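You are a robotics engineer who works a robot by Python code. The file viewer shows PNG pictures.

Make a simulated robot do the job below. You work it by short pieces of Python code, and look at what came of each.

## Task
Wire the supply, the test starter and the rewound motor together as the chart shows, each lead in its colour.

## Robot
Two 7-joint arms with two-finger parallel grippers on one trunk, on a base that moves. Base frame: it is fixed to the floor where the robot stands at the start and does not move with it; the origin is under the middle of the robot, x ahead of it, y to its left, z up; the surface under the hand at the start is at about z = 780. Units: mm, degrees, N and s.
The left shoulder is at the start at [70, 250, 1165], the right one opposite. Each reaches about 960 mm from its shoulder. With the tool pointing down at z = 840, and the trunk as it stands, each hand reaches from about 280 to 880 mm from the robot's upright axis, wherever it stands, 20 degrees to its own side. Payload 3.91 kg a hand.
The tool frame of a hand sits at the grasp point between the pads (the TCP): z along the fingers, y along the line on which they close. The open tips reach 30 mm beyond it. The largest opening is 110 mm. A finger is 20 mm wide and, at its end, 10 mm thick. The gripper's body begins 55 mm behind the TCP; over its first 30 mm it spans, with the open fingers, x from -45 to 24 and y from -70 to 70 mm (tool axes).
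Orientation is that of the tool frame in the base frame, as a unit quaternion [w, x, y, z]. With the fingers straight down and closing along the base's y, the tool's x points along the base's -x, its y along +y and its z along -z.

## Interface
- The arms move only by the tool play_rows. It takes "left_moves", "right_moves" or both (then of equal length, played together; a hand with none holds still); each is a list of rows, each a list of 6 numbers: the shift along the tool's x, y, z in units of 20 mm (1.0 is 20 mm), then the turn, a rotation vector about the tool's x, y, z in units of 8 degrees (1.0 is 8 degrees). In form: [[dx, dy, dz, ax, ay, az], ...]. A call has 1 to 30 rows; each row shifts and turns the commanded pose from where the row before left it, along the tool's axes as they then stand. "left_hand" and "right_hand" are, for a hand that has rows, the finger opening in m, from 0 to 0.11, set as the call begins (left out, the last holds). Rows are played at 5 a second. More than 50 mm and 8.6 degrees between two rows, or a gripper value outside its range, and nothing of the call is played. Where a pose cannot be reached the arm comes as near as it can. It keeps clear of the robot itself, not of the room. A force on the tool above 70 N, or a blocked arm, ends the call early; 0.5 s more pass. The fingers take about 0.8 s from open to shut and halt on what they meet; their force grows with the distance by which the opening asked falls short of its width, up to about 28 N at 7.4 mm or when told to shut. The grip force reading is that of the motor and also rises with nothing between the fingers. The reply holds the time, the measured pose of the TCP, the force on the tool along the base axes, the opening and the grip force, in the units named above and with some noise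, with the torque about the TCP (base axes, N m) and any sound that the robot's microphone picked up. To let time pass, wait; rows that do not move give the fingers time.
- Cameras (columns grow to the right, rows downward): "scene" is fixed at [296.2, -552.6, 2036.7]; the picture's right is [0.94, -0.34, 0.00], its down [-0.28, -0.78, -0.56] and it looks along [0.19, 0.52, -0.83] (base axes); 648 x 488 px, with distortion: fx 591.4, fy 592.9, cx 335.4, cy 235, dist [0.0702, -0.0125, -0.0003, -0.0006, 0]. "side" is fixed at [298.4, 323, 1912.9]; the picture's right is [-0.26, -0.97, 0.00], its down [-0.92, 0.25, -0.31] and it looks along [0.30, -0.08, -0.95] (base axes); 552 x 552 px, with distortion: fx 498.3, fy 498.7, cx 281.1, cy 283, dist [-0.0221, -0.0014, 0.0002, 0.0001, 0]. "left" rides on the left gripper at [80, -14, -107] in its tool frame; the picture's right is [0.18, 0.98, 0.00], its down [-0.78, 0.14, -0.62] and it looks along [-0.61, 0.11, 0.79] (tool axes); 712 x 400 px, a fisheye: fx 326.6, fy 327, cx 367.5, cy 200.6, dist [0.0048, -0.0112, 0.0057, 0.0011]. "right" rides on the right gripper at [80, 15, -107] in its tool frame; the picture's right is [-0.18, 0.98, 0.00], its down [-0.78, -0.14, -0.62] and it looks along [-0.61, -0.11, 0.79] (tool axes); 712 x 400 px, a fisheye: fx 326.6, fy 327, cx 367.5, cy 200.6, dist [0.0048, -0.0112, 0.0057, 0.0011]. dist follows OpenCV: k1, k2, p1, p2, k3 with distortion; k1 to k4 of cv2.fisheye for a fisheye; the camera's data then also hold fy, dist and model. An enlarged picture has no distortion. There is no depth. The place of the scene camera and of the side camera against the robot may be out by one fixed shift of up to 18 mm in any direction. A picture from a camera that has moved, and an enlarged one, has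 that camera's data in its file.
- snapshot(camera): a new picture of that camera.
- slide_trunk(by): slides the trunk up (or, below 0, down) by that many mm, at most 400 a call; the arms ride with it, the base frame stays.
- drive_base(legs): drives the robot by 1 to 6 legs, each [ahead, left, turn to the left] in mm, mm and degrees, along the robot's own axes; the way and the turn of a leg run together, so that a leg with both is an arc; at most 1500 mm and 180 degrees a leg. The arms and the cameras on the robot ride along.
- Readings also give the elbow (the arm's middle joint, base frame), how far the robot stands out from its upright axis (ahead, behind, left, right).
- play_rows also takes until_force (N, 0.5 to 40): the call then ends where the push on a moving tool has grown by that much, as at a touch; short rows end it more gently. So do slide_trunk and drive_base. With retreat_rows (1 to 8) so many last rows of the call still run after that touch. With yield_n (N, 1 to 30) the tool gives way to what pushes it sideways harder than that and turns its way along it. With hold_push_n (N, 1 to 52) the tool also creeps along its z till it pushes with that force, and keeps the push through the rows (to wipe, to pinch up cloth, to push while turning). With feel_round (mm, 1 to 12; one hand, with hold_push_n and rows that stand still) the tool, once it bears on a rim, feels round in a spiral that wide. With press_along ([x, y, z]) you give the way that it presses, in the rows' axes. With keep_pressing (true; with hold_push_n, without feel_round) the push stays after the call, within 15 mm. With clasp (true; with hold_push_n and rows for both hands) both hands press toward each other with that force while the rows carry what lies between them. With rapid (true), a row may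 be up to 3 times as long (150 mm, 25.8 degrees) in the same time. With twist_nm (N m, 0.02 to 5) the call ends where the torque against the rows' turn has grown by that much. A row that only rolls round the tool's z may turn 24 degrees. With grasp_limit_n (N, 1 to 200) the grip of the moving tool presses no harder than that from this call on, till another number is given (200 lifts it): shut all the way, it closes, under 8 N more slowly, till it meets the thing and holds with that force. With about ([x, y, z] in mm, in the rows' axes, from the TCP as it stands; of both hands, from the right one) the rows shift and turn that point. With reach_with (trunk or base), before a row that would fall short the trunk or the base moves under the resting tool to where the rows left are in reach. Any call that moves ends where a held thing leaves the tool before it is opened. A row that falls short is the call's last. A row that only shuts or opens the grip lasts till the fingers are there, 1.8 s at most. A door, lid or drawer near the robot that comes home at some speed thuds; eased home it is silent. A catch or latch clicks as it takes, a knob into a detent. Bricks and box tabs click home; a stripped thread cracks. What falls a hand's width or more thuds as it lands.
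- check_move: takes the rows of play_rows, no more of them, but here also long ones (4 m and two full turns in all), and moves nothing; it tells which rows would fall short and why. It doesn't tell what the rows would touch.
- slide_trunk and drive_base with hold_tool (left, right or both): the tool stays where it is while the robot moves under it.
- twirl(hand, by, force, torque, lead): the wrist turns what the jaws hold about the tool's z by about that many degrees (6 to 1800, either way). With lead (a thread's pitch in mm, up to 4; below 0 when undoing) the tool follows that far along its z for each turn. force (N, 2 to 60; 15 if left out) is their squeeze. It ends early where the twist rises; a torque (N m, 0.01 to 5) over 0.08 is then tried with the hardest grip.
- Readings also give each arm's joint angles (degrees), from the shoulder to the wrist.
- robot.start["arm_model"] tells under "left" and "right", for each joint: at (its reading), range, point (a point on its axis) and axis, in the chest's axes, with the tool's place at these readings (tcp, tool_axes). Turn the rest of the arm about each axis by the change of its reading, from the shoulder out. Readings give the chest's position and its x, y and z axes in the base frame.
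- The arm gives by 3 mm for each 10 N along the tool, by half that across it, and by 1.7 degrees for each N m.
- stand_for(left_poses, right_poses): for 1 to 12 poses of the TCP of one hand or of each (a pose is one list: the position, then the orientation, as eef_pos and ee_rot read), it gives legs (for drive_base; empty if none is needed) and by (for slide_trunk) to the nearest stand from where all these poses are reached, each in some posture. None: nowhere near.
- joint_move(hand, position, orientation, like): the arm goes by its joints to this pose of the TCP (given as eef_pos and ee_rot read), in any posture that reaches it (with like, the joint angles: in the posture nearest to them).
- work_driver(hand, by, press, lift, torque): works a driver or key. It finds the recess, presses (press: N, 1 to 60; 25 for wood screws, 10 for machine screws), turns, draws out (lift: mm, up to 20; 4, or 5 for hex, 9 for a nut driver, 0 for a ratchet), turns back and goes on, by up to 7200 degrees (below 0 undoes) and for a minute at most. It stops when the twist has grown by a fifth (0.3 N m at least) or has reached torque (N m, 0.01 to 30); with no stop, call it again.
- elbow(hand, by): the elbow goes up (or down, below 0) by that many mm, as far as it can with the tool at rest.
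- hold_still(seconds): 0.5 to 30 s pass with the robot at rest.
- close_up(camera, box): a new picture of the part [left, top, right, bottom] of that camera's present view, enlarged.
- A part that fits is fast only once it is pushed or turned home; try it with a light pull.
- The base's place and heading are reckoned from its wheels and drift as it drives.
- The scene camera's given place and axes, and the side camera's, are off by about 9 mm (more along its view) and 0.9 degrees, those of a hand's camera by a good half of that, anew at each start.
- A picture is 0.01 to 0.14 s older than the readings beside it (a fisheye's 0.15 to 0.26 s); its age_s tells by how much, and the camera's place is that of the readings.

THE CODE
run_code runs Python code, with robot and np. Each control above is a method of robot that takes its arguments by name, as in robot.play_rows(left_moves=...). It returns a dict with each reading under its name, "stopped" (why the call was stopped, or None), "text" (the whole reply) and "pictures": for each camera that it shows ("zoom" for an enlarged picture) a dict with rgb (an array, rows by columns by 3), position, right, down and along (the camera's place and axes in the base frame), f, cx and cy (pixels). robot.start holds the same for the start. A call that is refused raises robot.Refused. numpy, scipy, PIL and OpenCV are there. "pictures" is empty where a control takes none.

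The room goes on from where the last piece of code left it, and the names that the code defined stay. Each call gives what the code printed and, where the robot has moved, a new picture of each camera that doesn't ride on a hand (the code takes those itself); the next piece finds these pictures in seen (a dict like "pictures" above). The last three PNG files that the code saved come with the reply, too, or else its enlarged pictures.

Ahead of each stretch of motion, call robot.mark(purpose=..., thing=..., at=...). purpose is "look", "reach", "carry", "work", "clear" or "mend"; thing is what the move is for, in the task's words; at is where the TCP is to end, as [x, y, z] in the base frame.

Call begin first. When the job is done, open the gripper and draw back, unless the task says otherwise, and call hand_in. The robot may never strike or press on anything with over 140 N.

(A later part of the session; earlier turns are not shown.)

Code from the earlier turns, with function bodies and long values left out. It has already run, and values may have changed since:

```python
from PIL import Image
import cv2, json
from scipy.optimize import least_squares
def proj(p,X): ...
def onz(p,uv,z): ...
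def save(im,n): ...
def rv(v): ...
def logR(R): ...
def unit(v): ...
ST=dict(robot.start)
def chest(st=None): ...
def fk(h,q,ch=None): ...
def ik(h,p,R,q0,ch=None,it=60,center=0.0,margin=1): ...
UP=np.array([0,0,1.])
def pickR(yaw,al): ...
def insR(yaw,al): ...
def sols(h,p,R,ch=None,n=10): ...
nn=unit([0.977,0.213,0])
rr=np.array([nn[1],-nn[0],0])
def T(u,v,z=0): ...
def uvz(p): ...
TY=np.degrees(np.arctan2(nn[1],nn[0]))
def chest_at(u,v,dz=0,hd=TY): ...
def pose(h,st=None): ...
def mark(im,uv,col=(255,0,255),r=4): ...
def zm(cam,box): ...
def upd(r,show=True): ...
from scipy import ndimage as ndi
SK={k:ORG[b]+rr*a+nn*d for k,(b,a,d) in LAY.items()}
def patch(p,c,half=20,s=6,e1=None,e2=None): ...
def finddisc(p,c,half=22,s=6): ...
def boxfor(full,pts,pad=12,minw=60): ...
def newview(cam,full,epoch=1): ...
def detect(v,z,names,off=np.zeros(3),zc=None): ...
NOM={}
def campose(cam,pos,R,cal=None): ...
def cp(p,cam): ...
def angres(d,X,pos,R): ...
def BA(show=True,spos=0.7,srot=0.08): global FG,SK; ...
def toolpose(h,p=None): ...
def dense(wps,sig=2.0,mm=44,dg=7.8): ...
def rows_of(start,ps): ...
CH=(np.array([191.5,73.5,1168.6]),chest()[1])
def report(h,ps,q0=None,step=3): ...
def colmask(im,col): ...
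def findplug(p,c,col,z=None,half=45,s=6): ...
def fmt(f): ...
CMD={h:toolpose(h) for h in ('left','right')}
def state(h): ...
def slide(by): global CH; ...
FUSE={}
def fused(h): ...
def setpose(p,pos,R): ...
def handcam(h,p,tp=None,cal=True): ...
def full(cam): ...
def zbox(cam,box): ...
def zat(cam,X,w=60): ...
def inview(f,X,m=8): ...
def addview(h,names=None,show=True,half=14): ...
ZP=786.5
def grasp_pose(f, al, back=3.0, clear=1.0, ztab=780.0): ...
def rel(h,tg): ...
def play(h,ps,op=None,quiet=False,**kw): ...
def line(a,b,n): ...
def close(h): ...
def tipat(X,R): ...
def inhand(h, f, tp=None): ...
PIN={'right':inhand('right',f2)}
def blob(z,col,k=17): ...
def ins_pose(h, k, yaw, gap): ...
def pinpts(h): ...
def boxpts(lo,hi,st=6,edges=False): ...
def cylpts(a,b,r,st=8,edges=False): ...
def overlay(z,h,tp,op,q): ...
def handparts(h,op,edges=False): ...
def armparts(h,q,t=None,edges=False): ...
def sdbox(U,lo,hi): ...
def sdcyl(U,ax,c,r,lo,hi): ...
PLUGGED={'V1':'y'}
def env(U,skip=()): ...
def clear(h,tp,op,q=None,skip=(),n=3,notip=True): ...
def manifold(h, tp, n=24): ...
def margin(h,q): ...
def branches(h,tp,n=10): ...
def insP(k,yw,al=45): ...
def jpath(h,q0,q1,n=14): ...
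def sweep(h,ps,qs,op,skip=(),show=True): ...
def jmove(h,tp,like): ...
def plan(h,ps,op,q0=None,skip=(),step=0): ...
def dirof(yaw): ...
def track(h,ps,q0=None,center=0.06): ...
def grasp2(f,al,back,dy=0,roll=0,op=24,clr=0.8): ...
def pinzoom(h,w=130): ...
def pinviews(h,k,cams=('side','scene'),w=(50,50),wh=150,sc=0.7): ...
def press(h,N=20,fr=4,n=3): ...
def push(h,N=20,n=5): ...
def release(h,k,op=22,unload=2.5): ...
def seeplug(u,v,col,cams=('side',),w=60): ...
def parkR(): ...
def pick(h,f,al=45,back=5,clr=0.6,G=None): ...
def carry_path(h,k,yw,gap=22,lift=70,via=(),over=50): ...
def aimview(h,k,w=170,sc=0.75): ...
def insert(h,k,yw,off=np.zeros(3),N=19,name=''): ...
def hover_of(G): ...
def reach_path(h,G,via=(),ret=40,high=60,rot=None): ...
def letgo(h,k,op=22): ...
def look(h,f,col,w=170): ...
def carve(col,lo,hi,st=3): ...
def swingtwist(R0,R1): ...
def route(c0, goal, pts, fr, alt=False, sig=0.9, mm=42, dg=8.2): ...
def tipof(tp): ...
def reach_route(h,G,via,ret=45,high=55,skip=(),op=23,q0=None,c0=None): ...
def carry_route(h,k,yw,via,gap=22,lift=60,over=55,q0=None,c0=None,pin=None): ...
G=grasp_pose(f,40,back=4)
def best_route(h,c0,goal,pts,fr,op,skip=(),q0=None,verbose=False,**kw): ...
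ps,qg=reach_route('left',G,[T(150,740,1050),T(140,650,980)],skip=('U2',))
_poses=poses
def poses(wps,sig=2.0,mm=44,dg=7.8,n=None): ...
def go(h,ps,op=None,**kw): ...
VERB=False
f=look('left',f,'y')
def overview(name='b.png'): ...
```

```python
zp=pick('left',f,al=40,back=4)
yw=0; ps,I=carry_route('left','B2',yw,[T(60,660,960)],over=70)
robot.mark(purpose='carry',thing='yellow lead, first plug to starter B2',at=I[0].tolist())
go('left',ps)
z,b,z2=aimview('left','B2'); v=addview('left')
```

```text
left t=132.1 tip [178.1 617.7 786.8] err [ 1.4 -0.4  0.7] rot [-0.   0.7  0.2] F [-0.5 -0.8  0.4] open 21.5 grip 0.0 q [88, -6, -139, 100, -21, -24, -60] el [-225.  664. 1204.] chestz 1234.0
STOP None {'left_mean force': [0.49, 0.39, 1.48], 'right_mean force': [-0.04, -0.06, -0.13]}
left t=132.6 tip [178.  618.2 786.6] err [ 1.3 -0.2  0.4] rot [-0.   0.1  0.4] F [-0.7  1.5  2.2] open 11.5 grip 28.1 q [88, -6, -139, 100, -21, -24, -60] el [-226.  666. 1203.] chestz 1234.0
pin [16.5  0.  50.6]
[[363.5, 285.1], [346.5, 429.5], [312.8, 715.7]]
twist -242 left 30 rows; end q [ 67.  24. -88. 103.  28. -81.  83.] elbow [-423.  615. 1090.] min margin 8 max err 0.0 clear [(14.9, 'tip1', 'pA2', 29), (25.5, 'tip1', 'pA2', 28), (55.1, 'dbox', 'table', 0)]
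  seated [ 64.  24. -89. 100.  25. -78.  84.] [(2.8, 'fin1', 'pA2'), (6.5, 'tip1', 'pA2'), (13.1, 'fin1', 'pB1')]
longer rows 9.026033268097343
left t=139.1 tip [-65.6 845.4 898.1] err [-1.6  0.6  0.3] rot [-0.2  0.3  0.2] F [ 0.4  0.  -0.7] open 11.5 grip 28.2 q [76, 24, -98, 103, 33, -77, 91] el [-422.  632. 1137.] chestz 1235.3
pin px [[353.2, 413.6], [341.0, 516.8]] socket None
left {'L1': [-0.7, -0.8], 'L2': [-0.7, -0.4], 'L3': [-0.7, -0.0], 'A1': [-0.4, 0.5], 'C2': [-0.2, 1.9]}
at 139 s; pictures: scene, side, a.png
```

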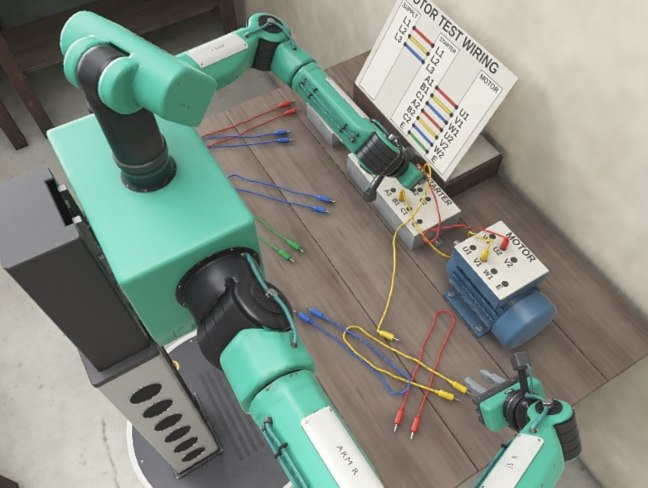

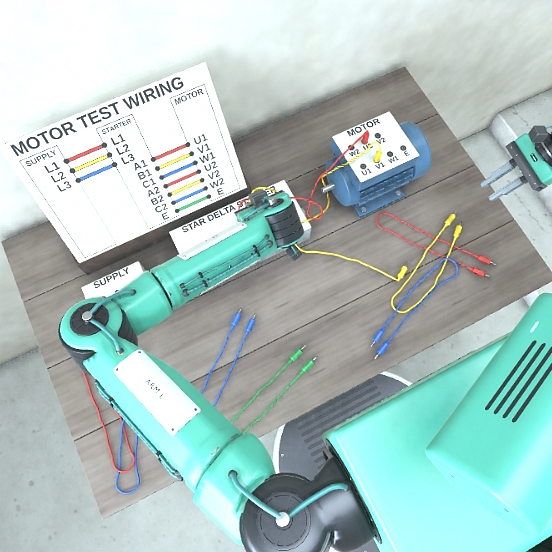

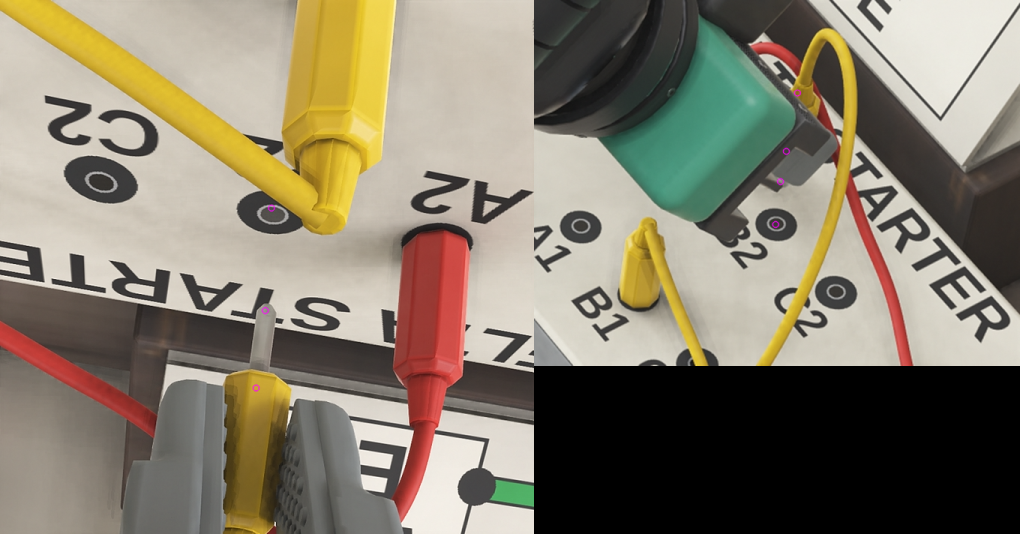

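```python
def refine(h,v,show=True):
    t,R,p=fused(h); ks=list(v['obs'])
    if not ks: return np.zeros(3)
    X=np.array([SK[k] for k in ks]); D=np.array([v['obs'][k] for k in ks])
    def tp(x): return t+x[:3],rv(np.radians(x[3:]))@R
    def f(x):
        t2,R2=tp(x); pos,Rc=campose(h,t2+R2@NOM[h][0],R2@NOM[h][1]); Cc=(X-pos)@Rc; n=np.linalg.norm(Cc,axis=1)[:,None]
        return np.r_[((Cc/n-D)*n/0.12).ravel(),x[:3]/1.2,x[3:]/0.3]
    s=least_squares(f,np.zeros(6),loss='soft_l1'); t2,R2=tp(s.x)
    before=pinpts(h)[0] if h in PIN else t; FUSE[(h,ST['time_s'],tuple(ST[h+'_eef_pos']))]=(t2,R2,p)
    if show: print('refined by',uvz(s.x[:3]).round(2).tolist(),s.x[3:].round(2).tolist(),'rms',round(float(np.sqrt((f(s.x)[:-6]**2).mean())*0.12),2),'pin moved',uvz(pinpts(h)[0]-before).round(2).tolist())
def insert(h,k,yw,off=np.zeros(3),N=19,name=''):
    # shift the commanded pose so that the pin, as measured now, comes onto the socket's axis
    c0=CMD[h]; X=pinpts(h); mid=X[0]*0.75+X[1]*0.25; dlt=(SK[k]+off-mid)*[1,1,0]+UP*(SK[k][2]+3-X[0][2]); top=(c0[0]+dlt,c0[1])
    robot.mark(purpose='work',thing=f'{name} plug into socket {k}',at=(top[0]-UP*19).tolist())
    ps=[(c0[0]+dlt*[0.8,0.8,0.5],c0[1]),top]+[(top[0]-UP*d,top[1]) for d in (3,7,11,15,19,22,25,27.5,30,32,34,36)]
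    r=upd(robot.play_rows(**{h+'_moves':rows_of(c0,ps)},until_force=N),False)
    t,R,_=fused(h); d=uvz(pinpts(h)[0]-SK[k])
    CMD[h]=(np.r_[top[0][:2],t[2]-0.4],top[1]) if r['stopped'] else ps[-1]
    print((r['stopped'] or 'NO STOP')[:18],'heard',r.get('heard'),'pin-socket',d); print(state(h)); return r,d
refine('left',v)
r,d=insert('left','B2',yw,-T(0,0.6),name='yellow')
z,b,z2=aimview('left','B2',sc=0.6)
```

```text
refined by [0.5, 0.11, -0.99] [0.16, 0.13, -0.38] rms 0.02 pin moved [0.47, 0.03, -1.02]
stopped in row 11  heard snap pin-socket [  0.2  -1.5 -13.1]
left t=142.2 tip [-63.5 843.5 862.6] err [-0.1 -1.   0.2] rot [-0.2  0.3  0.1] F [-0.3 -1.5  2.9] open 11.5 grip 28.4 q [73, 23, -100, 101, 30, -75, 92] el [-416.  629. 1116.] chestz 1231.5
pin px [[363.8, 285.2], [351.0, 393.9]] socket None
at 142 s; pictures: scene, side, a.png
```

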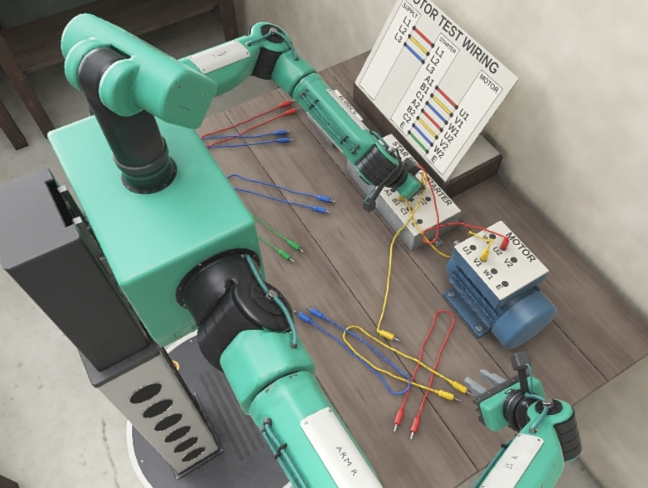

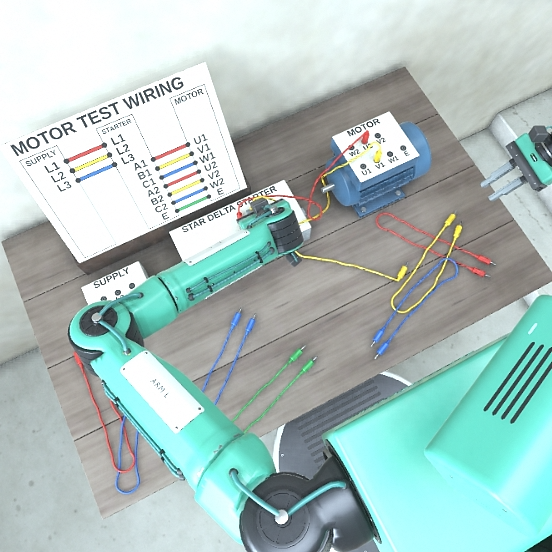

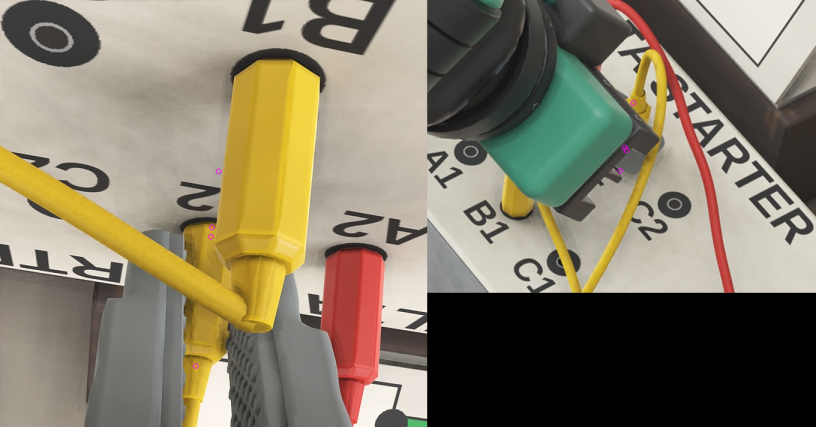

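```python
PLUGGED['B2']='y'
f=seeplug(178,585,'y',('side','scene'),w=50)
VERB=True
G=grasp_pose(f,40,back=4); ps,qg=reach_route('left',G,[T(-50,740,990),T(80,630,960)],skip=('B2',))
for yw in (-15,0): carry_route('left','V2',yw,[T(160,660,1000)],q0=qg,c0=G,pin=inhand('left',f,G),over=70)
VERB=False
save(zat('side',f['X'],60)['rgb'][100:450,100:450],'a.png')
```

```text
side uvz [190.1 572.1 786.5] yaw -45.2 w 13.6 l 37.6
scene uvz [189.3 572.  786.5] yaw -45.8 w 14.8 l 38.0
   option -137 21 [ -6.  -7. -50. 111.  -1. -63. 169.] err 0.0 lowest elbow 840 margin 2
   option 223 30 [  94.  -20. -141.  111.    4.  -55.  -51.] err 0.0 lowest elbow 1127 margin 3
twist 223 left 30 rows; end q [  94.  -20. -141.  111.    4.  -55.  -51.] elbow [-128.  642. 1245.] min margin 3 max err 0.0 clear [(7.4, 'tip1', 'pA2', 0), (15.0, 'tip1', 'pB1', 1), (16.3, 'tip-1', 'pB1', 2)]
  at grasp [  88.  -19. -141.  106.    2.  -54.  -55.] [(39.0, 'dbox', 'table'), (44.9, 'rail', 'table')]
   option 149 22 [ 107.  -22. -122.   69. -105.   53.  -90.] err 87.0 lowest elbow 1220 margin 1
   option -211 29 [ 66. -17. -71.  69.  23. -85.  61.] err 0.0 lowest elbow 1092 margin 6
twist -211 left 29 rows; end q [ 66. -17. -71.  69.  23. -85.  61.] elbow [-140.  617. 1092.] min margin 6 max err 0.0 clear [(13.1, 'tip1', 'pU2', 28), (23.5, 'tip1', 'pU2', 27), (53.1, 'tip-1', 'pV1', 22)]
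  seated [ 64. -17. -74.  68.  22. -82.  62.] [(0.5, 'fin1', 'pU2'), (5.4, 'tip1', 'pU2'), (12.2, 'fin1', 'pV1')]
   option 137 21 [ 124.  -22. -146.   85.   11.   -8. -171.] err 131.9 lowest elbow 1219 margin 1
   option -223 30 [ 71. -22. -77.  62.  25. -91.  77.] err 0.0 lowest elbow 1118 margin 1
twist -223 left 30 rows; end q [ 71. -22. -77.  62.  25. -91.  77.] elbow [-109.  616. 1124.] min margin 1 max err 0.0 clear [(16.0, 'tip1', 'pU2', 29), (26.5, 'tip1', 'pU2', 28), (53.9, 'tip-1', 'pV1', 23)]
  seated [ 69. -22. -79.  60.  24. -87.  78.] [(4.5, 'fin1', 'pU2'), (6.5, 'tip1', 'pU2'), (9.7, 'fin1', 'pV1')]
at 142 s; pictures: a.png
```

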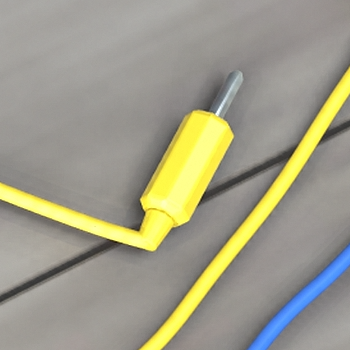

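```python
import inspect
def findplug(p,c,col,z=None,half=45,s=6):
    c=np.array([c[0],c[1],ZP if z is None else z]); im,P=patch(p,c,half,s); m=ndi.binary_closing(colmask(im,col),iterations=2)
    holes=ndi.binary_fill_holes(m)&~m; lb,n=ndi.label(holes)
    for i in range(1,n+1):
        if (lb==i).sum()<60*s*s: m|=lb==i
    op=cv2.morphologyEx(m.astype(np.uint8),cv2.MORPH_OPEN,cv2.getStructuringElement(cv2.MORPH_ELLIPSE,(10*s+1,10*s+1)))
    lab,n=ndi.label(op); best=None
    for i in range(1,n+1):
        mm=lab==i; ar=mm.sum()/s/s
        if not 250<ar<800: continue
        X=P[mm].mean(0)
        if best is None or np.linalg.norm(X-c)<np.linalg.norm(best[0]-c): best=(X,mm,ar)
    if best is None: return None,im
    X,mm,ar=best; D=P[mm]-X; d=np.linalg.svd(D[::7],full_matrices=False)[2][0]; near=cv2.dilate(mm.astype(np.uint8),cv2.getStructuringElement(cv2.MORPH_ELLIPSE,(19,19))).astype(bool)
    nr=cv2.dilate(mm.astype(np.uint8),np.ones((7,7),np.uint8)).astype(bool)
    for it in range(3):
        e=np.cross(UP,d); a=(P-X)@d; b=(P-X)@e; aa=np.arange(-8,8.1,1); mid=[];wd=[]
        for t in aa:
            sel=m&(np.abs(a-t)<0.5)&(np.abs(b)<10)&nr; mid.append((b[sel].max()+b[sel].min())/2); wd.append(b[sel].max()-b[sel].min())
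        k,b0=np.polyfit(aa,mid,1); X=X+e*b0; d=unit(d+k*e)
    a=(P-X)@d; b=(P-X)@np.cross(UP,d)
    if (m&(a>18)&(a<26)&(np.abs(b)<4)).sum()>(m&(a<-18)&(a>-26)&(np.abs(b)<4)).sum(): d=-d; a=-a; b=-b
    sel=m&near&(np.abs(b)>4.6)&(np.abs(b)<6); lo,hi=np.percentile(a[sel],[0.5,99.5]); X=X+d*((lo+hi)/2+0.5)
    im=im.copy()
    for t in (-15,0,15,31):
        q=X+d*t-c; cv2.circle(im,(int((q@rr+half)*s),int((half-q@nn)*s)),3,(255,0,255),-1)
    return dict(X=X,d=d,yaw=float(np.degrees(np.arctan2(d[1],d[0]))),w=float(np.median(wd)),l=float(hi-lo)),im
f=seeplug(190,575,'y',('side','scene'),w=50)
for al in (40,45):
    G=grasp_pose(f,al,back=4)
    for h in ('right','left'):
        for sc,q,el in branches(h,G,10)[:4]: print(al,h,q.round(),el.round(),round(margin(h,q)))
Image.new('RGB',(8,8)).save('a.png')
```

```text
side uvz [193.3 574.1 786.5] yaw -45.1 w 13.6 l 30.9
scene uvz [192.9 574.2 786.5] yaw -45.7 w 14.8 l 30.4
40 right [  81.   12. -140.  122.   52. -104.    5.] [ 293.  654. 1156.] 7
40 left [  56.    5. -110.  105.    3.  -56. -108.] [-291.  598. 1005.] 28
40 left [  70.   -3. -124.  105.    3.  -55.  -87.] [-242.  641. 1090.] 20
45 right [  67.   27. -122.  124. -143.  114.  167.] [ 392.  597. 1083.] 1
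45 left [  57.    3. -109.  105.   11.  -58. -111.] [-281.  604. 1014.] 26
45 left [  67.   -1. -118.  105.   11.  -56.  -98.] [-252.  635. 1072.] 22
at 142 s; pictures: a.png
```

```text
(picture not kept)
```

```python
G=grasp_pose(f,40,back=4); ps,qg=reach_route('left',G,[T(-50,740,990),T(80,630,960)],skip=('B2',))
letgo('left','B2',20)
robot.mark(purpose='reach',thing='yellow lead, second plug',at=G[0].tolist())
go('left',ps)
f=look('left',f,'y')
```

```text
twist 222 left 30 rows; end q [  94.  -20. -141.  110.    4.  -55.  -51.] elbow [-127.  641. 1245.] min margin 3 max err 0.0 clear [(7.4, 'tip1', 'pA2', 0), (15.0, 'tip1', 'pB1', 1), (16.3, 'tip-1', 'pB1', 2)]
  at grasp [  88.  -19. -141.  105.    2.  -54.  -55.] [(39.0, 'dbox', 'table'), (44.9, 'rail', 'table')]
left t=142.9 tip [-64.4 845.  860.2] err [-1.   0.6 -2.2] rot [-0.2  0.3  0.1] F [ 0.5 -0.5 -0.3] open 20.5 grip 0.0 q [73, 23, -100, 101, 30, -74, 92] el [-416.  629. 1116.] chestz 1231.7 None
left t=149.3 tip [184.6 569.8 819.4] err [-2.9 -0.5  1.2] rot [0.3 0.5 0. ] F [1.2 0.3 0. ] open 20.5 grip 0.1 q [80, -6, -129, 111, 5, -57, -77] el [-218.  659. 1156.] chestz 1237.7
left uvz [192.5 574.  786.5] yaw -45.6 w 13.5 l 29.8
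at 149 s; pictures: scene, side, a.png
```

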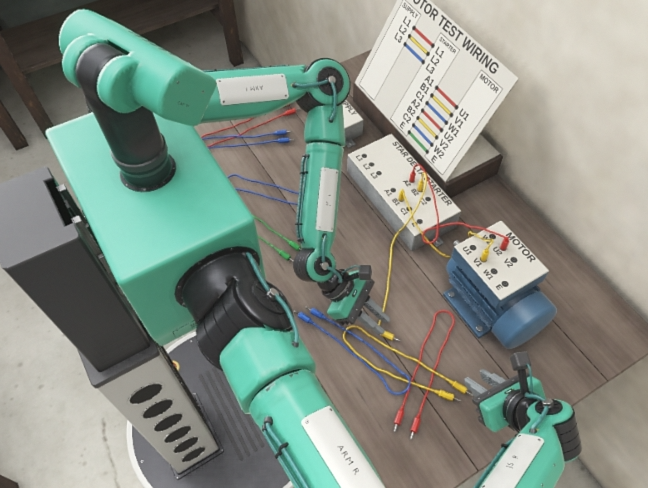

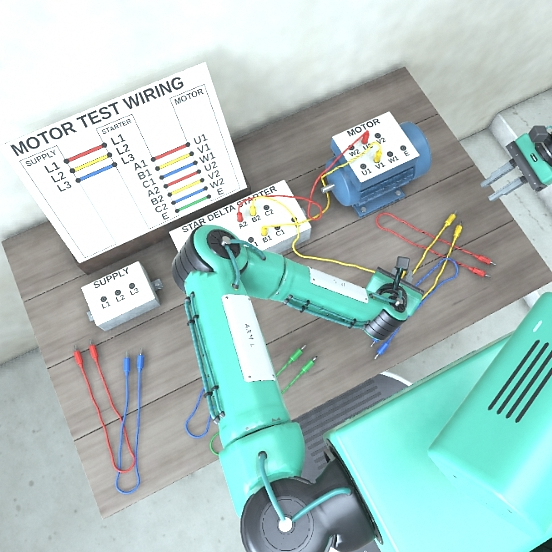

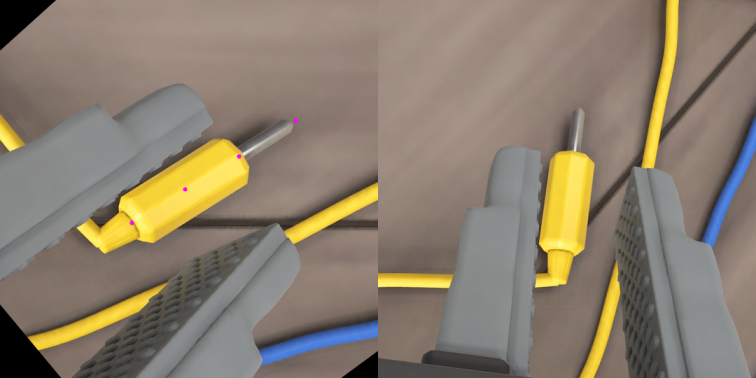

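```python
def pick(h,f,al=45,back=5,clr=0.7,G=None,side=0):
    G=G or grasp_pose(f,al,back=back,clear=clr); G=rel(h,(G[0]+np.cross(UP,f['d'])*side,G[1]))
    play(h,line(CMD[h],G,3),quiet=True); Fz=ST[h+'_ft_force'][2]; t0=fused(h)[0]; c0=CMD[h][0]
    p,R=CMD[h]; r=upd(robot.play_rows(**{h+'_moves':rows_of(CMD[h],[(p+UP*(0.3*max(Fz-1,0)),R)]),h+'_hand':0.0}),False); CMD[h]=(p+UP*(0.3*max(Fz-1,0)),R)
    t,R,_=fused(h); t=(t+t0)/2; cz=(t+R@[-10,0,30])[2]; t=t+UP*max(0,780-cz)
    PIN[h]=inhand(h,f,(t,R)); print('Fz',Fz,'corner',round(cz,1),'pin',PIN[h][0]); print(state(h))
    assert 10<ST[h+'_opening']<13.5
    z,im=pinzoom(h); save(cv2.resize(im,None,fx=0.5,fy=0.5,interpolation=cv2.INTER_AREA),'p.png'); return z
zp=pick('left',f,al=40,back=4,side=1)
yw=-10; ps,I=carry_route('left','V2',yw,[T(160,660,1000)],over=75)
robot.mark(purpose='carry',thing='yellow lead, second plug to motor V2',at=I[0].tolist())
go('left',ps)
v=addview('left'); refine('left',v); z,b,z2=aimview('left','V2')
```

```text
Fz 2.6 corner 780.6 pin [16.6  0.  51.8]
left t=151.4 tip [195.8 576.7 788.2] err [-1.   0.1  0.9] rot [ 0.3  0.6 -0.1] F [-0.8  0.3 -0.5] open 12.1 grip 27.9 q [74, -5, -128, 105, 3, -54, -81] el [-226.  644. 1117.] chestz 1239.2
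[[363.2, 285.7], [346.0, 429.4], [312.1, 713.4]]
twist -215 left 30 rows; end q [ 60. -21. -64.  67.  11. -89.  59.] elbow [-115.  592. 1062.] min margin 1 max err 0.0 clear [(13.9, 'tip1', 'pU2', 29), (22.9, 'tip1', 'pU2', 28), (53.1, 'tip1', 'pU2', 27)]
  seated [ 58. -20. -67.  66.  11. -86.  61.] [(1.6, 'fin1', 'pU2'), (6.0, 'tip1', 'pU2'), (9.7, 'fin1', 'pV1')]
left t=158.8 tip [ 248.6  841.2 1002.1] err [ 0.6  1.8 -1.7] rot [ 0.4  0.6 -0.2] F [ 0.6 -0.1  0.1] open 12.1 grip 28.0 q [64, -20, -69, 67, 18, -88, 63] el [-127.  610. 1082.] chestz 1237.9
left {'U1': [0.6, 0.1], 'W2': [0.5, 0.6], 'V2': [1.0, 0.6]}
refined by [-0.9, 0.55, -0.65] [-0.01, 0.07, 0.0] rms 0.01 pin moved [-0.9, 0.48, -0.68]
pin px [[353.2, 405.6], [340.9, 508.9]] socket ([0.04, -0.06, -0.0], np.float64(14.11))
at 166 s; pictures: scene, side, p.png, a.png
```

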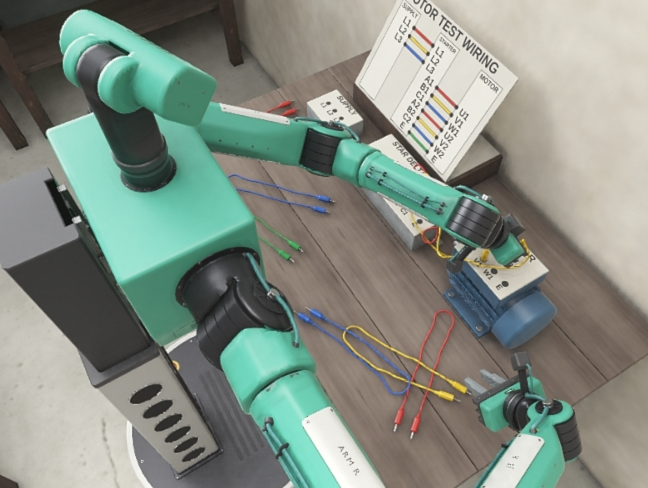

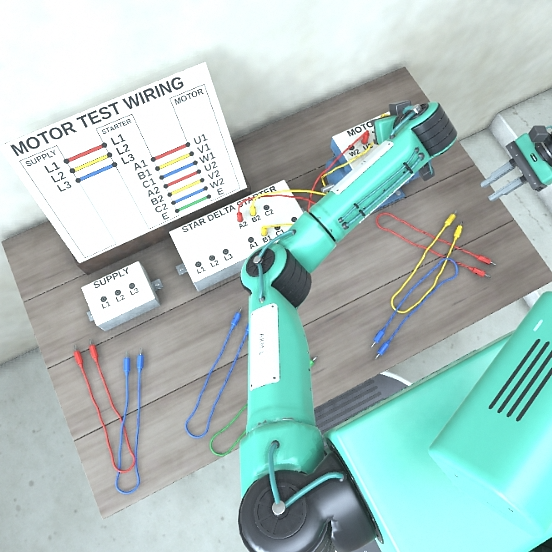

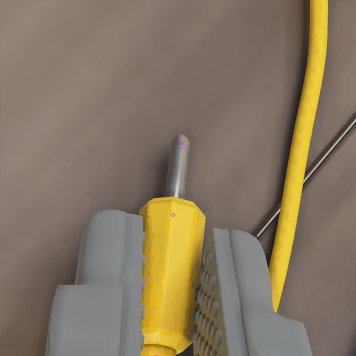

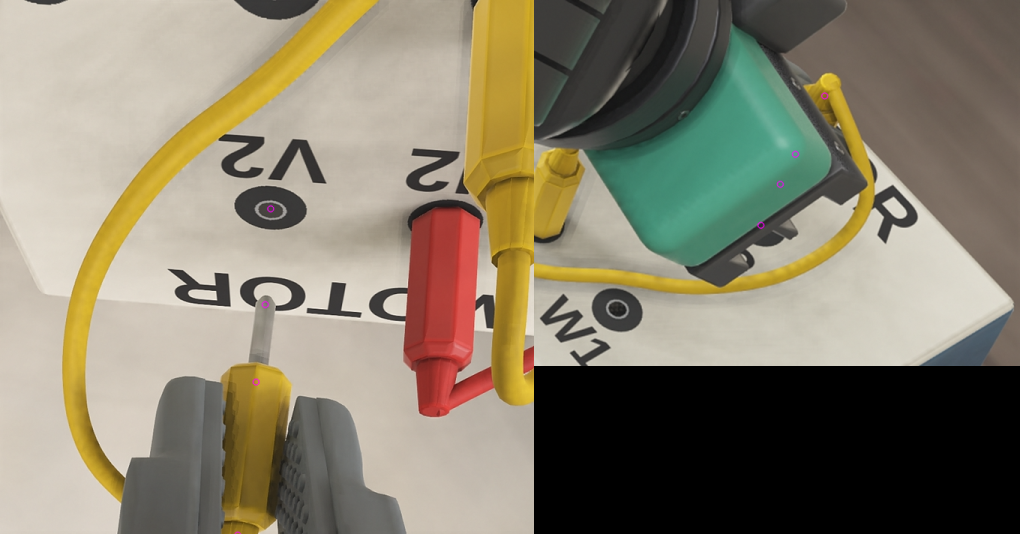

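```python
r,d=insert('left','V2',yw,name='yellow')
z,b,z2=aimview('left','V2',sc=0.6)
PLUGGED['V2']='y'
fB=seeplug(-193,622,'b',('side',)); fB2=seeplug(-218,650,'b',('side',))
```

```text
stopped in row 11  heard snap pin-socket [  1.2   0.5 -13.9]
left t=170.2 tip [250.3 840.2 968.5] err [1.4 2.1 1. ] rot [ 0.4 -0.3 -0.1] F [-2.1  0.9  3. ] open 12.1 grip 28.1 q [62, -19, -72, 66, 16, -85, 65] el [-127.  599. 1068.] chestz 1237.8
pin px [[359.2, 286.2], [346.3, 394.6]] socket None
side uvz [-207.4  653.3  786.5] yaw -38.3 w 13.5 l 29.9
side uvz [-207.4  653.2  786.5] yaw -38.4 w 13.5 l 30.0
at 170 s; pictures: scene, side, a.png
```

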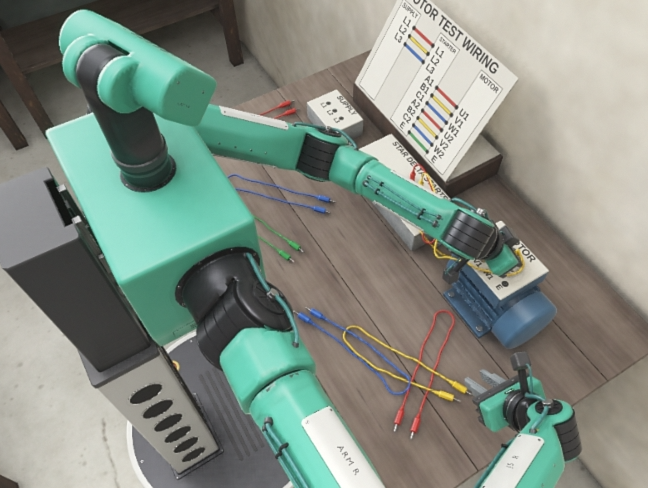

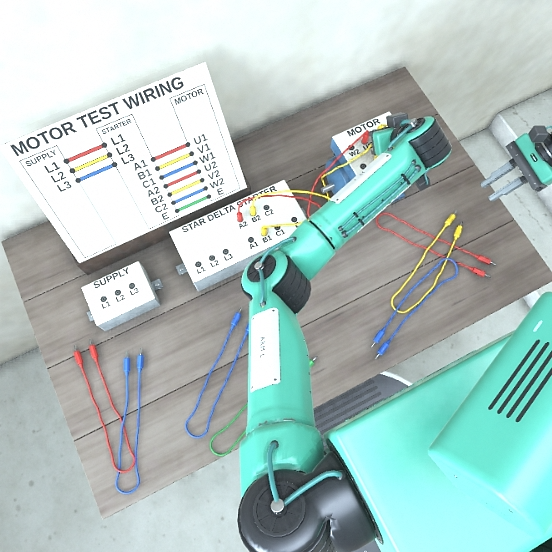

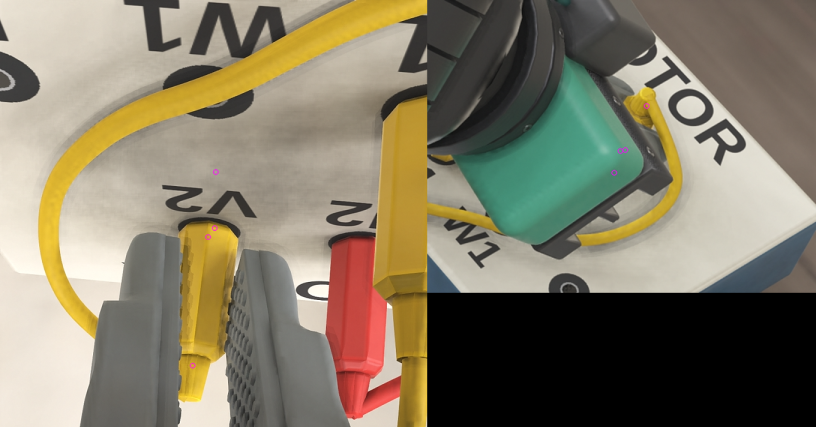

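```python
f=seeplug(-184,625,'b',('scene',))
VERB=True
G=grasp_pose(f,40,back=4); ps,qg=reach_route('left',G,[T(170,730,1060),T(-30,640,1010)],skip=('V2',))
carry_route('left','C2',0,[T(-110,700,960)],q0=qg,c0=G,pin=inhand('left',f,G),over=70)
VERB=False
```

```text
scene uvz [-184.2  624.9  786.5] yaw -38.1 w 15.8 l 30.9
   option -151 22 [-19.   9.   2. 129.  45. -73. 134.] err 1.9 lowest elbow 842 margin 1
   option 209 29 [  76.   61. -131.  129.  -20.  -28.  -93.] err 2.0 lowest elbow 1069 margin 1
twist 209 left 29 rows; end q [  76.   61. -131.  129.  -20.  -28.  -93.] elbow [-619.  472. 1174.] min margin 1 max err 2.0 clear [(6.4, 'tip1', 'pU2', 0), (9.4, 'tip1', 'pV1', 1), (9.8, 'tip1', 'pV1', 2)]
  at grasp [  70.   58. -127.  124.  -23.  -28.  -91.] [(39.0, 'dbox', 'table'), (44.9, 'rail', 'table')]
   option 143 22 [ 109.    4. -146.  107.    6.  -41. -171.] err 142.6 lowest elbow 1160 margin 1
   option -217 30 [ 50.  16. -68. 100.  16. -89.  68.] err 0.0 lowest elbow 993 margin 8
twist -217 left 30 rows; end q [ 50.  16. -68. 100.  16. -89.  68.] elbow [-370.  576.  993.] min margin 8 max err 0.0 clear [(16.0, 'tip1', 'pB2', 29), (26.1, 'tip1', 'pB2', 28), (55.4, 'dbox', 'table', 0)]
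  seated [ 48.  16. -70.  97.  13. -85.  69.] [(4.5, 'fin1', 'pB2'), (6.4, 'tip1', 'pB2'), (12.3, 'fin1', 'pB1')]
at 170 s; pictures: 372_zoom.png
```

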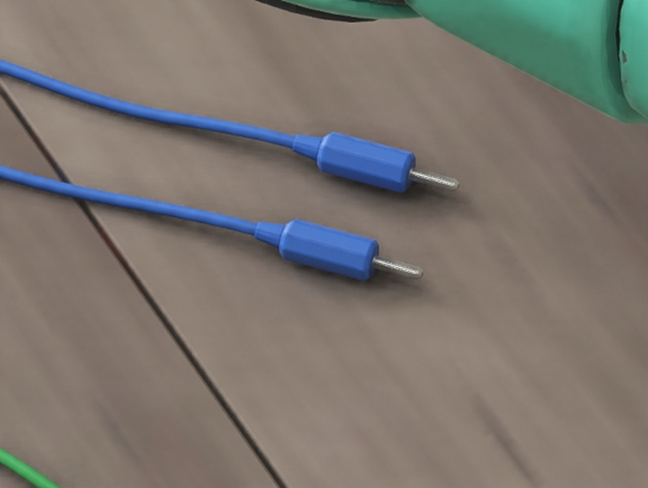

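```python
ps,qg=reach_route('left',G,[T(190,780,1070),T(-30,650,1020)],ret=35,skip=('V2',))
print(robot.check_move(left_moves=rows_of(CMD['left'],ps))['text'])
letgo('left','V2',20)
robot.mark(purpose='reach',thing='blue lead in front of the starter, first plug',at=G[0].tolist())
go('left',ps)
f=look('left',f,'b'); overview()
```

```text
twist 209 left 29 rows; end q [  73.   62. -127.  129.  -17.  -28.  -98.] elbow [-623.  462. 1165.] min margin 1 max err 0.0 clear [(6.3, 'tip1', 'pU2', 0), (12.7, 'tip1', 'pV1', 1), (15.7, 'tip1', 'pV1', 2)]
  at grasp [  67.   59. -123.  124.  -21.  -27.  -96.] [(39.0, 'dbox', 'table'), (44.9, 'rail', 'table')]
every row is in reach
left t=170.8 tip [249.4 839.1 966. ] err [ 0.5  1.3 -1.3] rot [ 0.1  0.4 -0. ] F [ 0.4 -0.5  0. ] open 19.8 grip 0.5 q [62, -19, -71, 66, 17, -85, 65] el [-130.  598. 1066.] chestz 1238.0 None
left t=177.1 tip [-189.   621.1  821.9] err [0.5 0.6 3.7] rot [0.2 0.5 0. ] F [ 0.  -0.8  0.6] open 19.8 grip 0.0 q [70, 63, -124, 129, -14, -27, -102] el [-627.  453. 1160.] chestz 1240.9
left uvz [-183.7  624.5  786.5] yaw -38.0 w 12.7 l 29.9
at 177 s; pictures: scene, side, a.png, b.png
```

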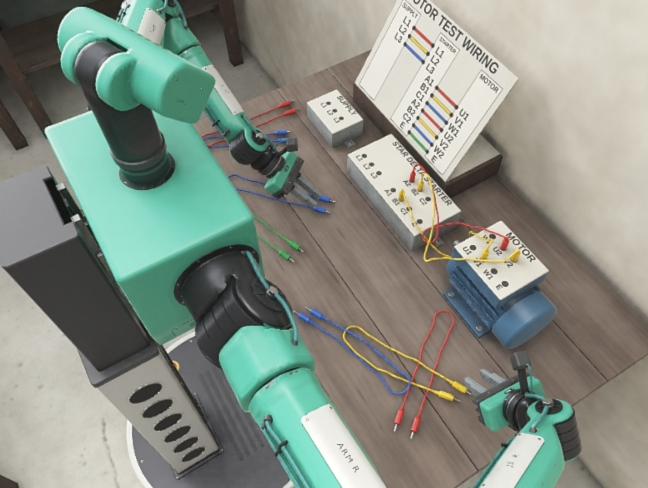

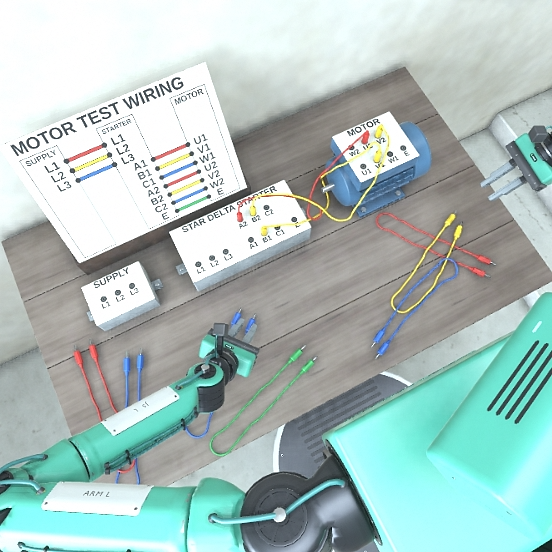

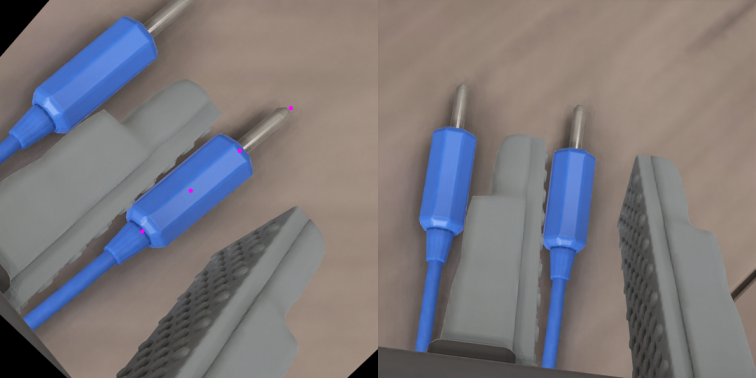

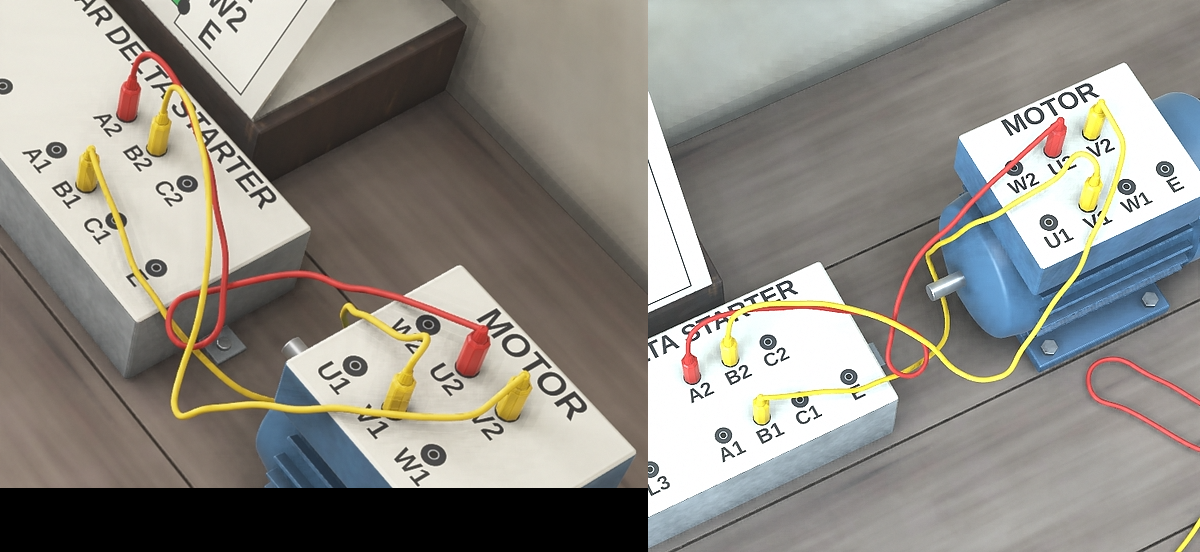

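```python
def resync(h): CMD[h]=(CMD[h][0]*0.3+fused(h)[0]*0.7,CMD[h][1])
resync('left')
zp=pick('left',f,al=40,back=4,clr=0.3)
def carry_route(h,k,yw,via,gap=22,lift=60,over=55,front=20,side=0,q0=None,c0=None,pin=None):
    c0=c0 or CMD[h]; n=len(via); old=PIN.get(h)
    if pin is not None: PIN[h]=pin
    Hv=ins_pose(h,k,TY+yw,gap); I=ins_pose(h,k,TY+yw,-16); PIN[h]=old
    pts=[tipof(c0)+UP*lift]+list(via)+[tipof(Hv)+UP*over+T(side,-front)]; fr=[0.03]+[0.03+(i+1)/(n+1)*0.92 for i in range(n)]+[0.95]
    ps,q=best_route(h,c0,Hv,pts,fr,12,(),q0); qi=track(h,line(Hv,I,3),q)[-1][0]; print('  seated',qi.round(),[c for c in clear(h,I,20,qi,n=7) if not(c[1][:3]=='tip' and c[2] in('sta','term','sup'))][:3])
    print('  last tips',[uvz(tipof(p_)-SK[k]).round().astype(int).tolist() for p_ in ps[-7:]]); return ps,I
yw=0; ps,I=carry_route('left','C2',yw,[T(-100,690,950)],over=25,front=55)
robot.mark(purpose='carry',thing='blue lead, first plug to starter C2',at=I[0].tolist())
go('left',ps)
v=addview('left'); refine('left',v); z,b,z2=aimview('left','C2')
```

```text
Fz 8.1 corner 780.3 pin [19.1  0.  54.4]
left t=178.9 tip [-182.4  624.   787.5] err [-0.5 -1.9 -1.1] rot [0.2 0.4 0. ] F [ 0.   0.  -0.4] open 11.3 grip 28.3 q [64, 60, -120, 124, -19, -27, -99] el [-616.  462. 1136.] chestz 1240.8
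[[366.4, 293.6], [349.7, 434.3], [316.5, 712.7]]
twist -217 left 29 rows; end q [ 44.  13. -59. 100.   9. -91.  60.] elbow [-349.  550.  957.] min margin 7 max err 0.0 clear [(16.5, 'tip1', 'pB2', 28), (27.1, 'tip1', 'pB2', 27), (29.2, 'tip1', 'pB1', 26)]
  seated [ 41.  13. -61.  98.   7. -87.  61.] [(6.0, 'fin1', 'pB2'), (6.9, 'tip1', 'pB2'), (14.1, 'fin1', 'pB1')]
  last tips [[-22, -87, 85], [-16, -79, 83], [-10, -71, 81], [-5, -63, 79], [-1, -46, 73], [0, -17, 60], [0, -1, 53]]
left t=185.1 tip [-28.9 843.1 900.4] err [ 1.2 -0.6 -1.9] rot [-0.   0.5 -0.1] F [ 0.3 -1.  -0.1] open 11.3 grip 28.0 q [45, 14, -62, 100, 11, -90, 62] el [-354.  555.  967.] chestz 1240.1
left {'L1': [-2.6, 0.5], 'L2': [-1.9, 0.5], 'L3': [-1.3, 0.5], 'A1': [-0.3, 0.5], 'C2': [0.6, 1.3]}
refined by [-0.93, 0.72, -1.36] [-0.08, -0.01, -0.1] rms 0.02 pin moved [-0.81, 0.71, -1.37]
pin px [[346.9, 404.6], [334.9, 505.7]] socket ([0.04, -0.02, -0.0], np.float64(14.12))
at 193 s; pictures: scene, side, p.png, a.png
```

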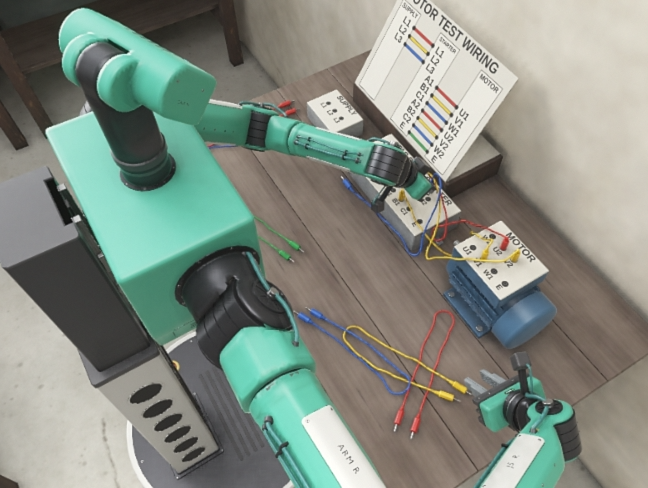

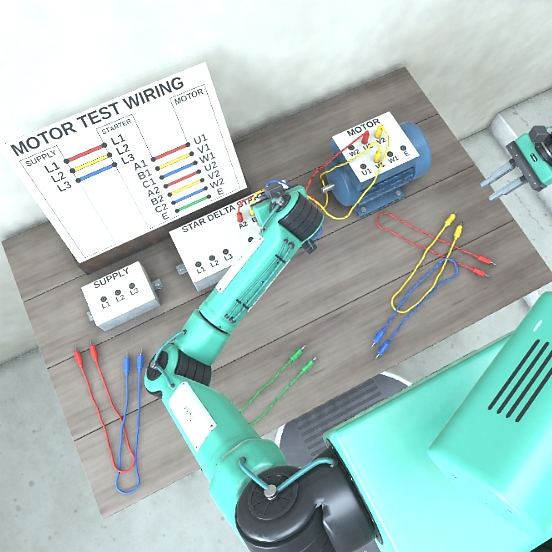

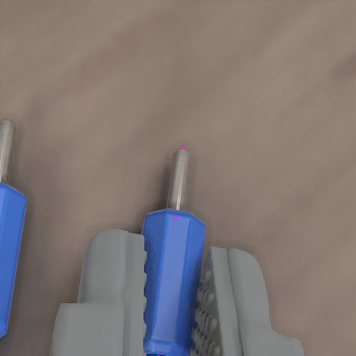

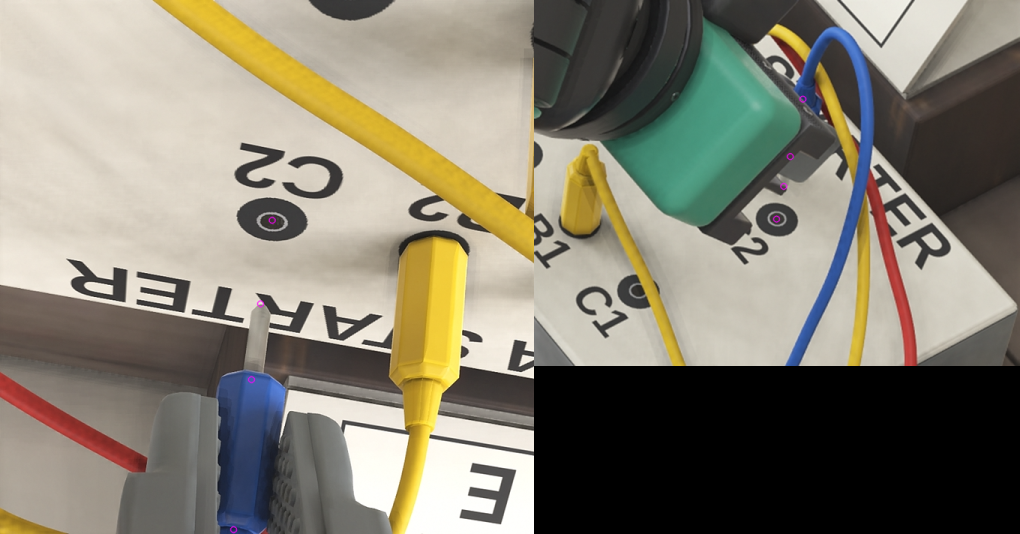

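```python
z=zbox('scene',[325,160,445,260]); save(z['rgb'],'a.png')
f2,im=findplug(z,onz(z,proj(z,onz(full('scene'),(347,183),ZP))[0],ZP),'b'); print(fmt(f2))
for al in (45,55,65,70):
  for dy in (0,20,35):
    G=grasp2(f2,al,5,dy,0); print(al,dy,clear('left',G,24,None,n=2))
```

```text
uvz [-218.4  737.   786.5] yaw 101.2 w 14.5 l 33.4
45 0 [(-18.0, 'rail', 'sta'), (-12.1, 'fin1', 'sta')]
45 20 [(-24.0, 'fin1', 'sta'), (-21.5, 'dbox', 'sta')]
45 35 [(-29.0, 'fin1', 'sta'), (-21.5, 'dbox', 'sta')]
55 0 [(-12.1, 'fin1', 'sta'), (-6.6, 'rail', 'sta')]
55 20 [(-20.7, 'fin1', 'sta'), (-8.8, 'tip1', 'sta')]
55 35 [(-25.0, 'fin1', 'sta'), (-9.8, 'tip1', 'sta')]
65 0 [(-10.1, 'fin1', 'sta'), (-5.2, 'tip1', 'sta')]
65 20 [(-17.4, 'fin1', 'sta'), (-7.9, 'tip1', 'sta')]
65 35 [(-20.5, 'fin1', 'sta'), (-8.3, 'tip1', 'sta')]
70 0 [(-10.1, 'fin1', 'sta'), (-5.3, 'tip1', 'sta')]
70 20 [(-16.0, 'fin1', 'sta'), (-7.4, 'tip1', 'sta')]
70 35 [(-18.2, 'fin1', 'sta'), (-7.5, 'tip1', 'sta')]
at 197 s; pictures: a.png
```

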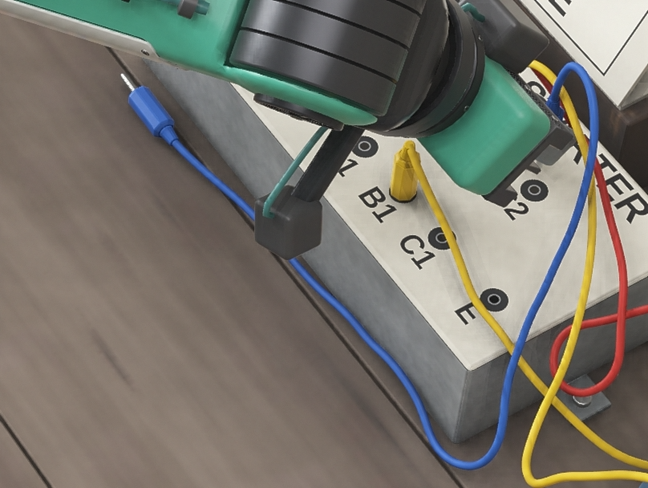

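```python
c0=CMD['left']; Rt=insR(TY-35,40); top=tipat(T(75,585,1290),Rt)
ps,q=best_route('left',c0,top,[tipof(c0)+T(0,-35,50),T(0,730,1080),T(45,630,1250)],[0,0.4,0.9],12,mm=36)
print(robot.check_move(left_moves=rows_of(CMD['left'],ps))['text'])
robot.mark(purpose='mend',thing='blue lead, its free plug lies against the starter',at=top[0].tolist())
go('left',ps)
for i in range(8):
    z=zbox('scene',[310,200,450,340]); bs=blob(z,'b',13); print([b_.round().tolist() for b_ in bs],end=' ')
z1=zbox('side',[290,190,430,330]); save(np.hstack([np.pad(z['rgb'],((0,64),(0,0),(0,0))),z1['rgb']]),'a.png')
```

```text
twist 27 left 15 rows; end q [  96.    2.  -54.  123.   73. -112.   76.] elbow [-271.  667. 1292.] min margin 1 max err 0.0 clear [(26.5, 'tip1', 'pB2', 0), (47.3, 'tip1', 'pB1', 1), (71.7, 'tip1', 'pB1', 2)]
every row is in reach
left t=206.0 tip [  73.7  589.2 1289.9] err [-1.3  4.4  0.1] rot [ 0.1  0.5 -0.2] F [-0.9 -0.5 -0.4] open 11.3 grip 27.8 q [109, 10, -64, 123, 82, -97, 79] el [-327.  646. 1370.] chestz 1235.4
[[223.0, 277.0], [103.0, 397.0], [61.0, 412.0]] [[235.0, 290.0], [103.0, 397.0], [61.0, 411.0]] [[244.0, 299.0], [103.0, 397.0], [61.0, 411.0]] [[251.0, 306.0], [103.0, 397.0], [61.0, 411.0]] [[256.0, 311.0], [103.0, 397.0], [61.0, 411.0]] [[259.0, 314.0], [103.0, 397.0], [61.0, 411.0]] [[259.0, 314.0], [103.0, 397.0], [61.0, 411.0]] [[259.0, 314.0], [103.0, 397.0], [61.0, 411.0]]
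at 210 s; pictures: scene, side, a.png
```

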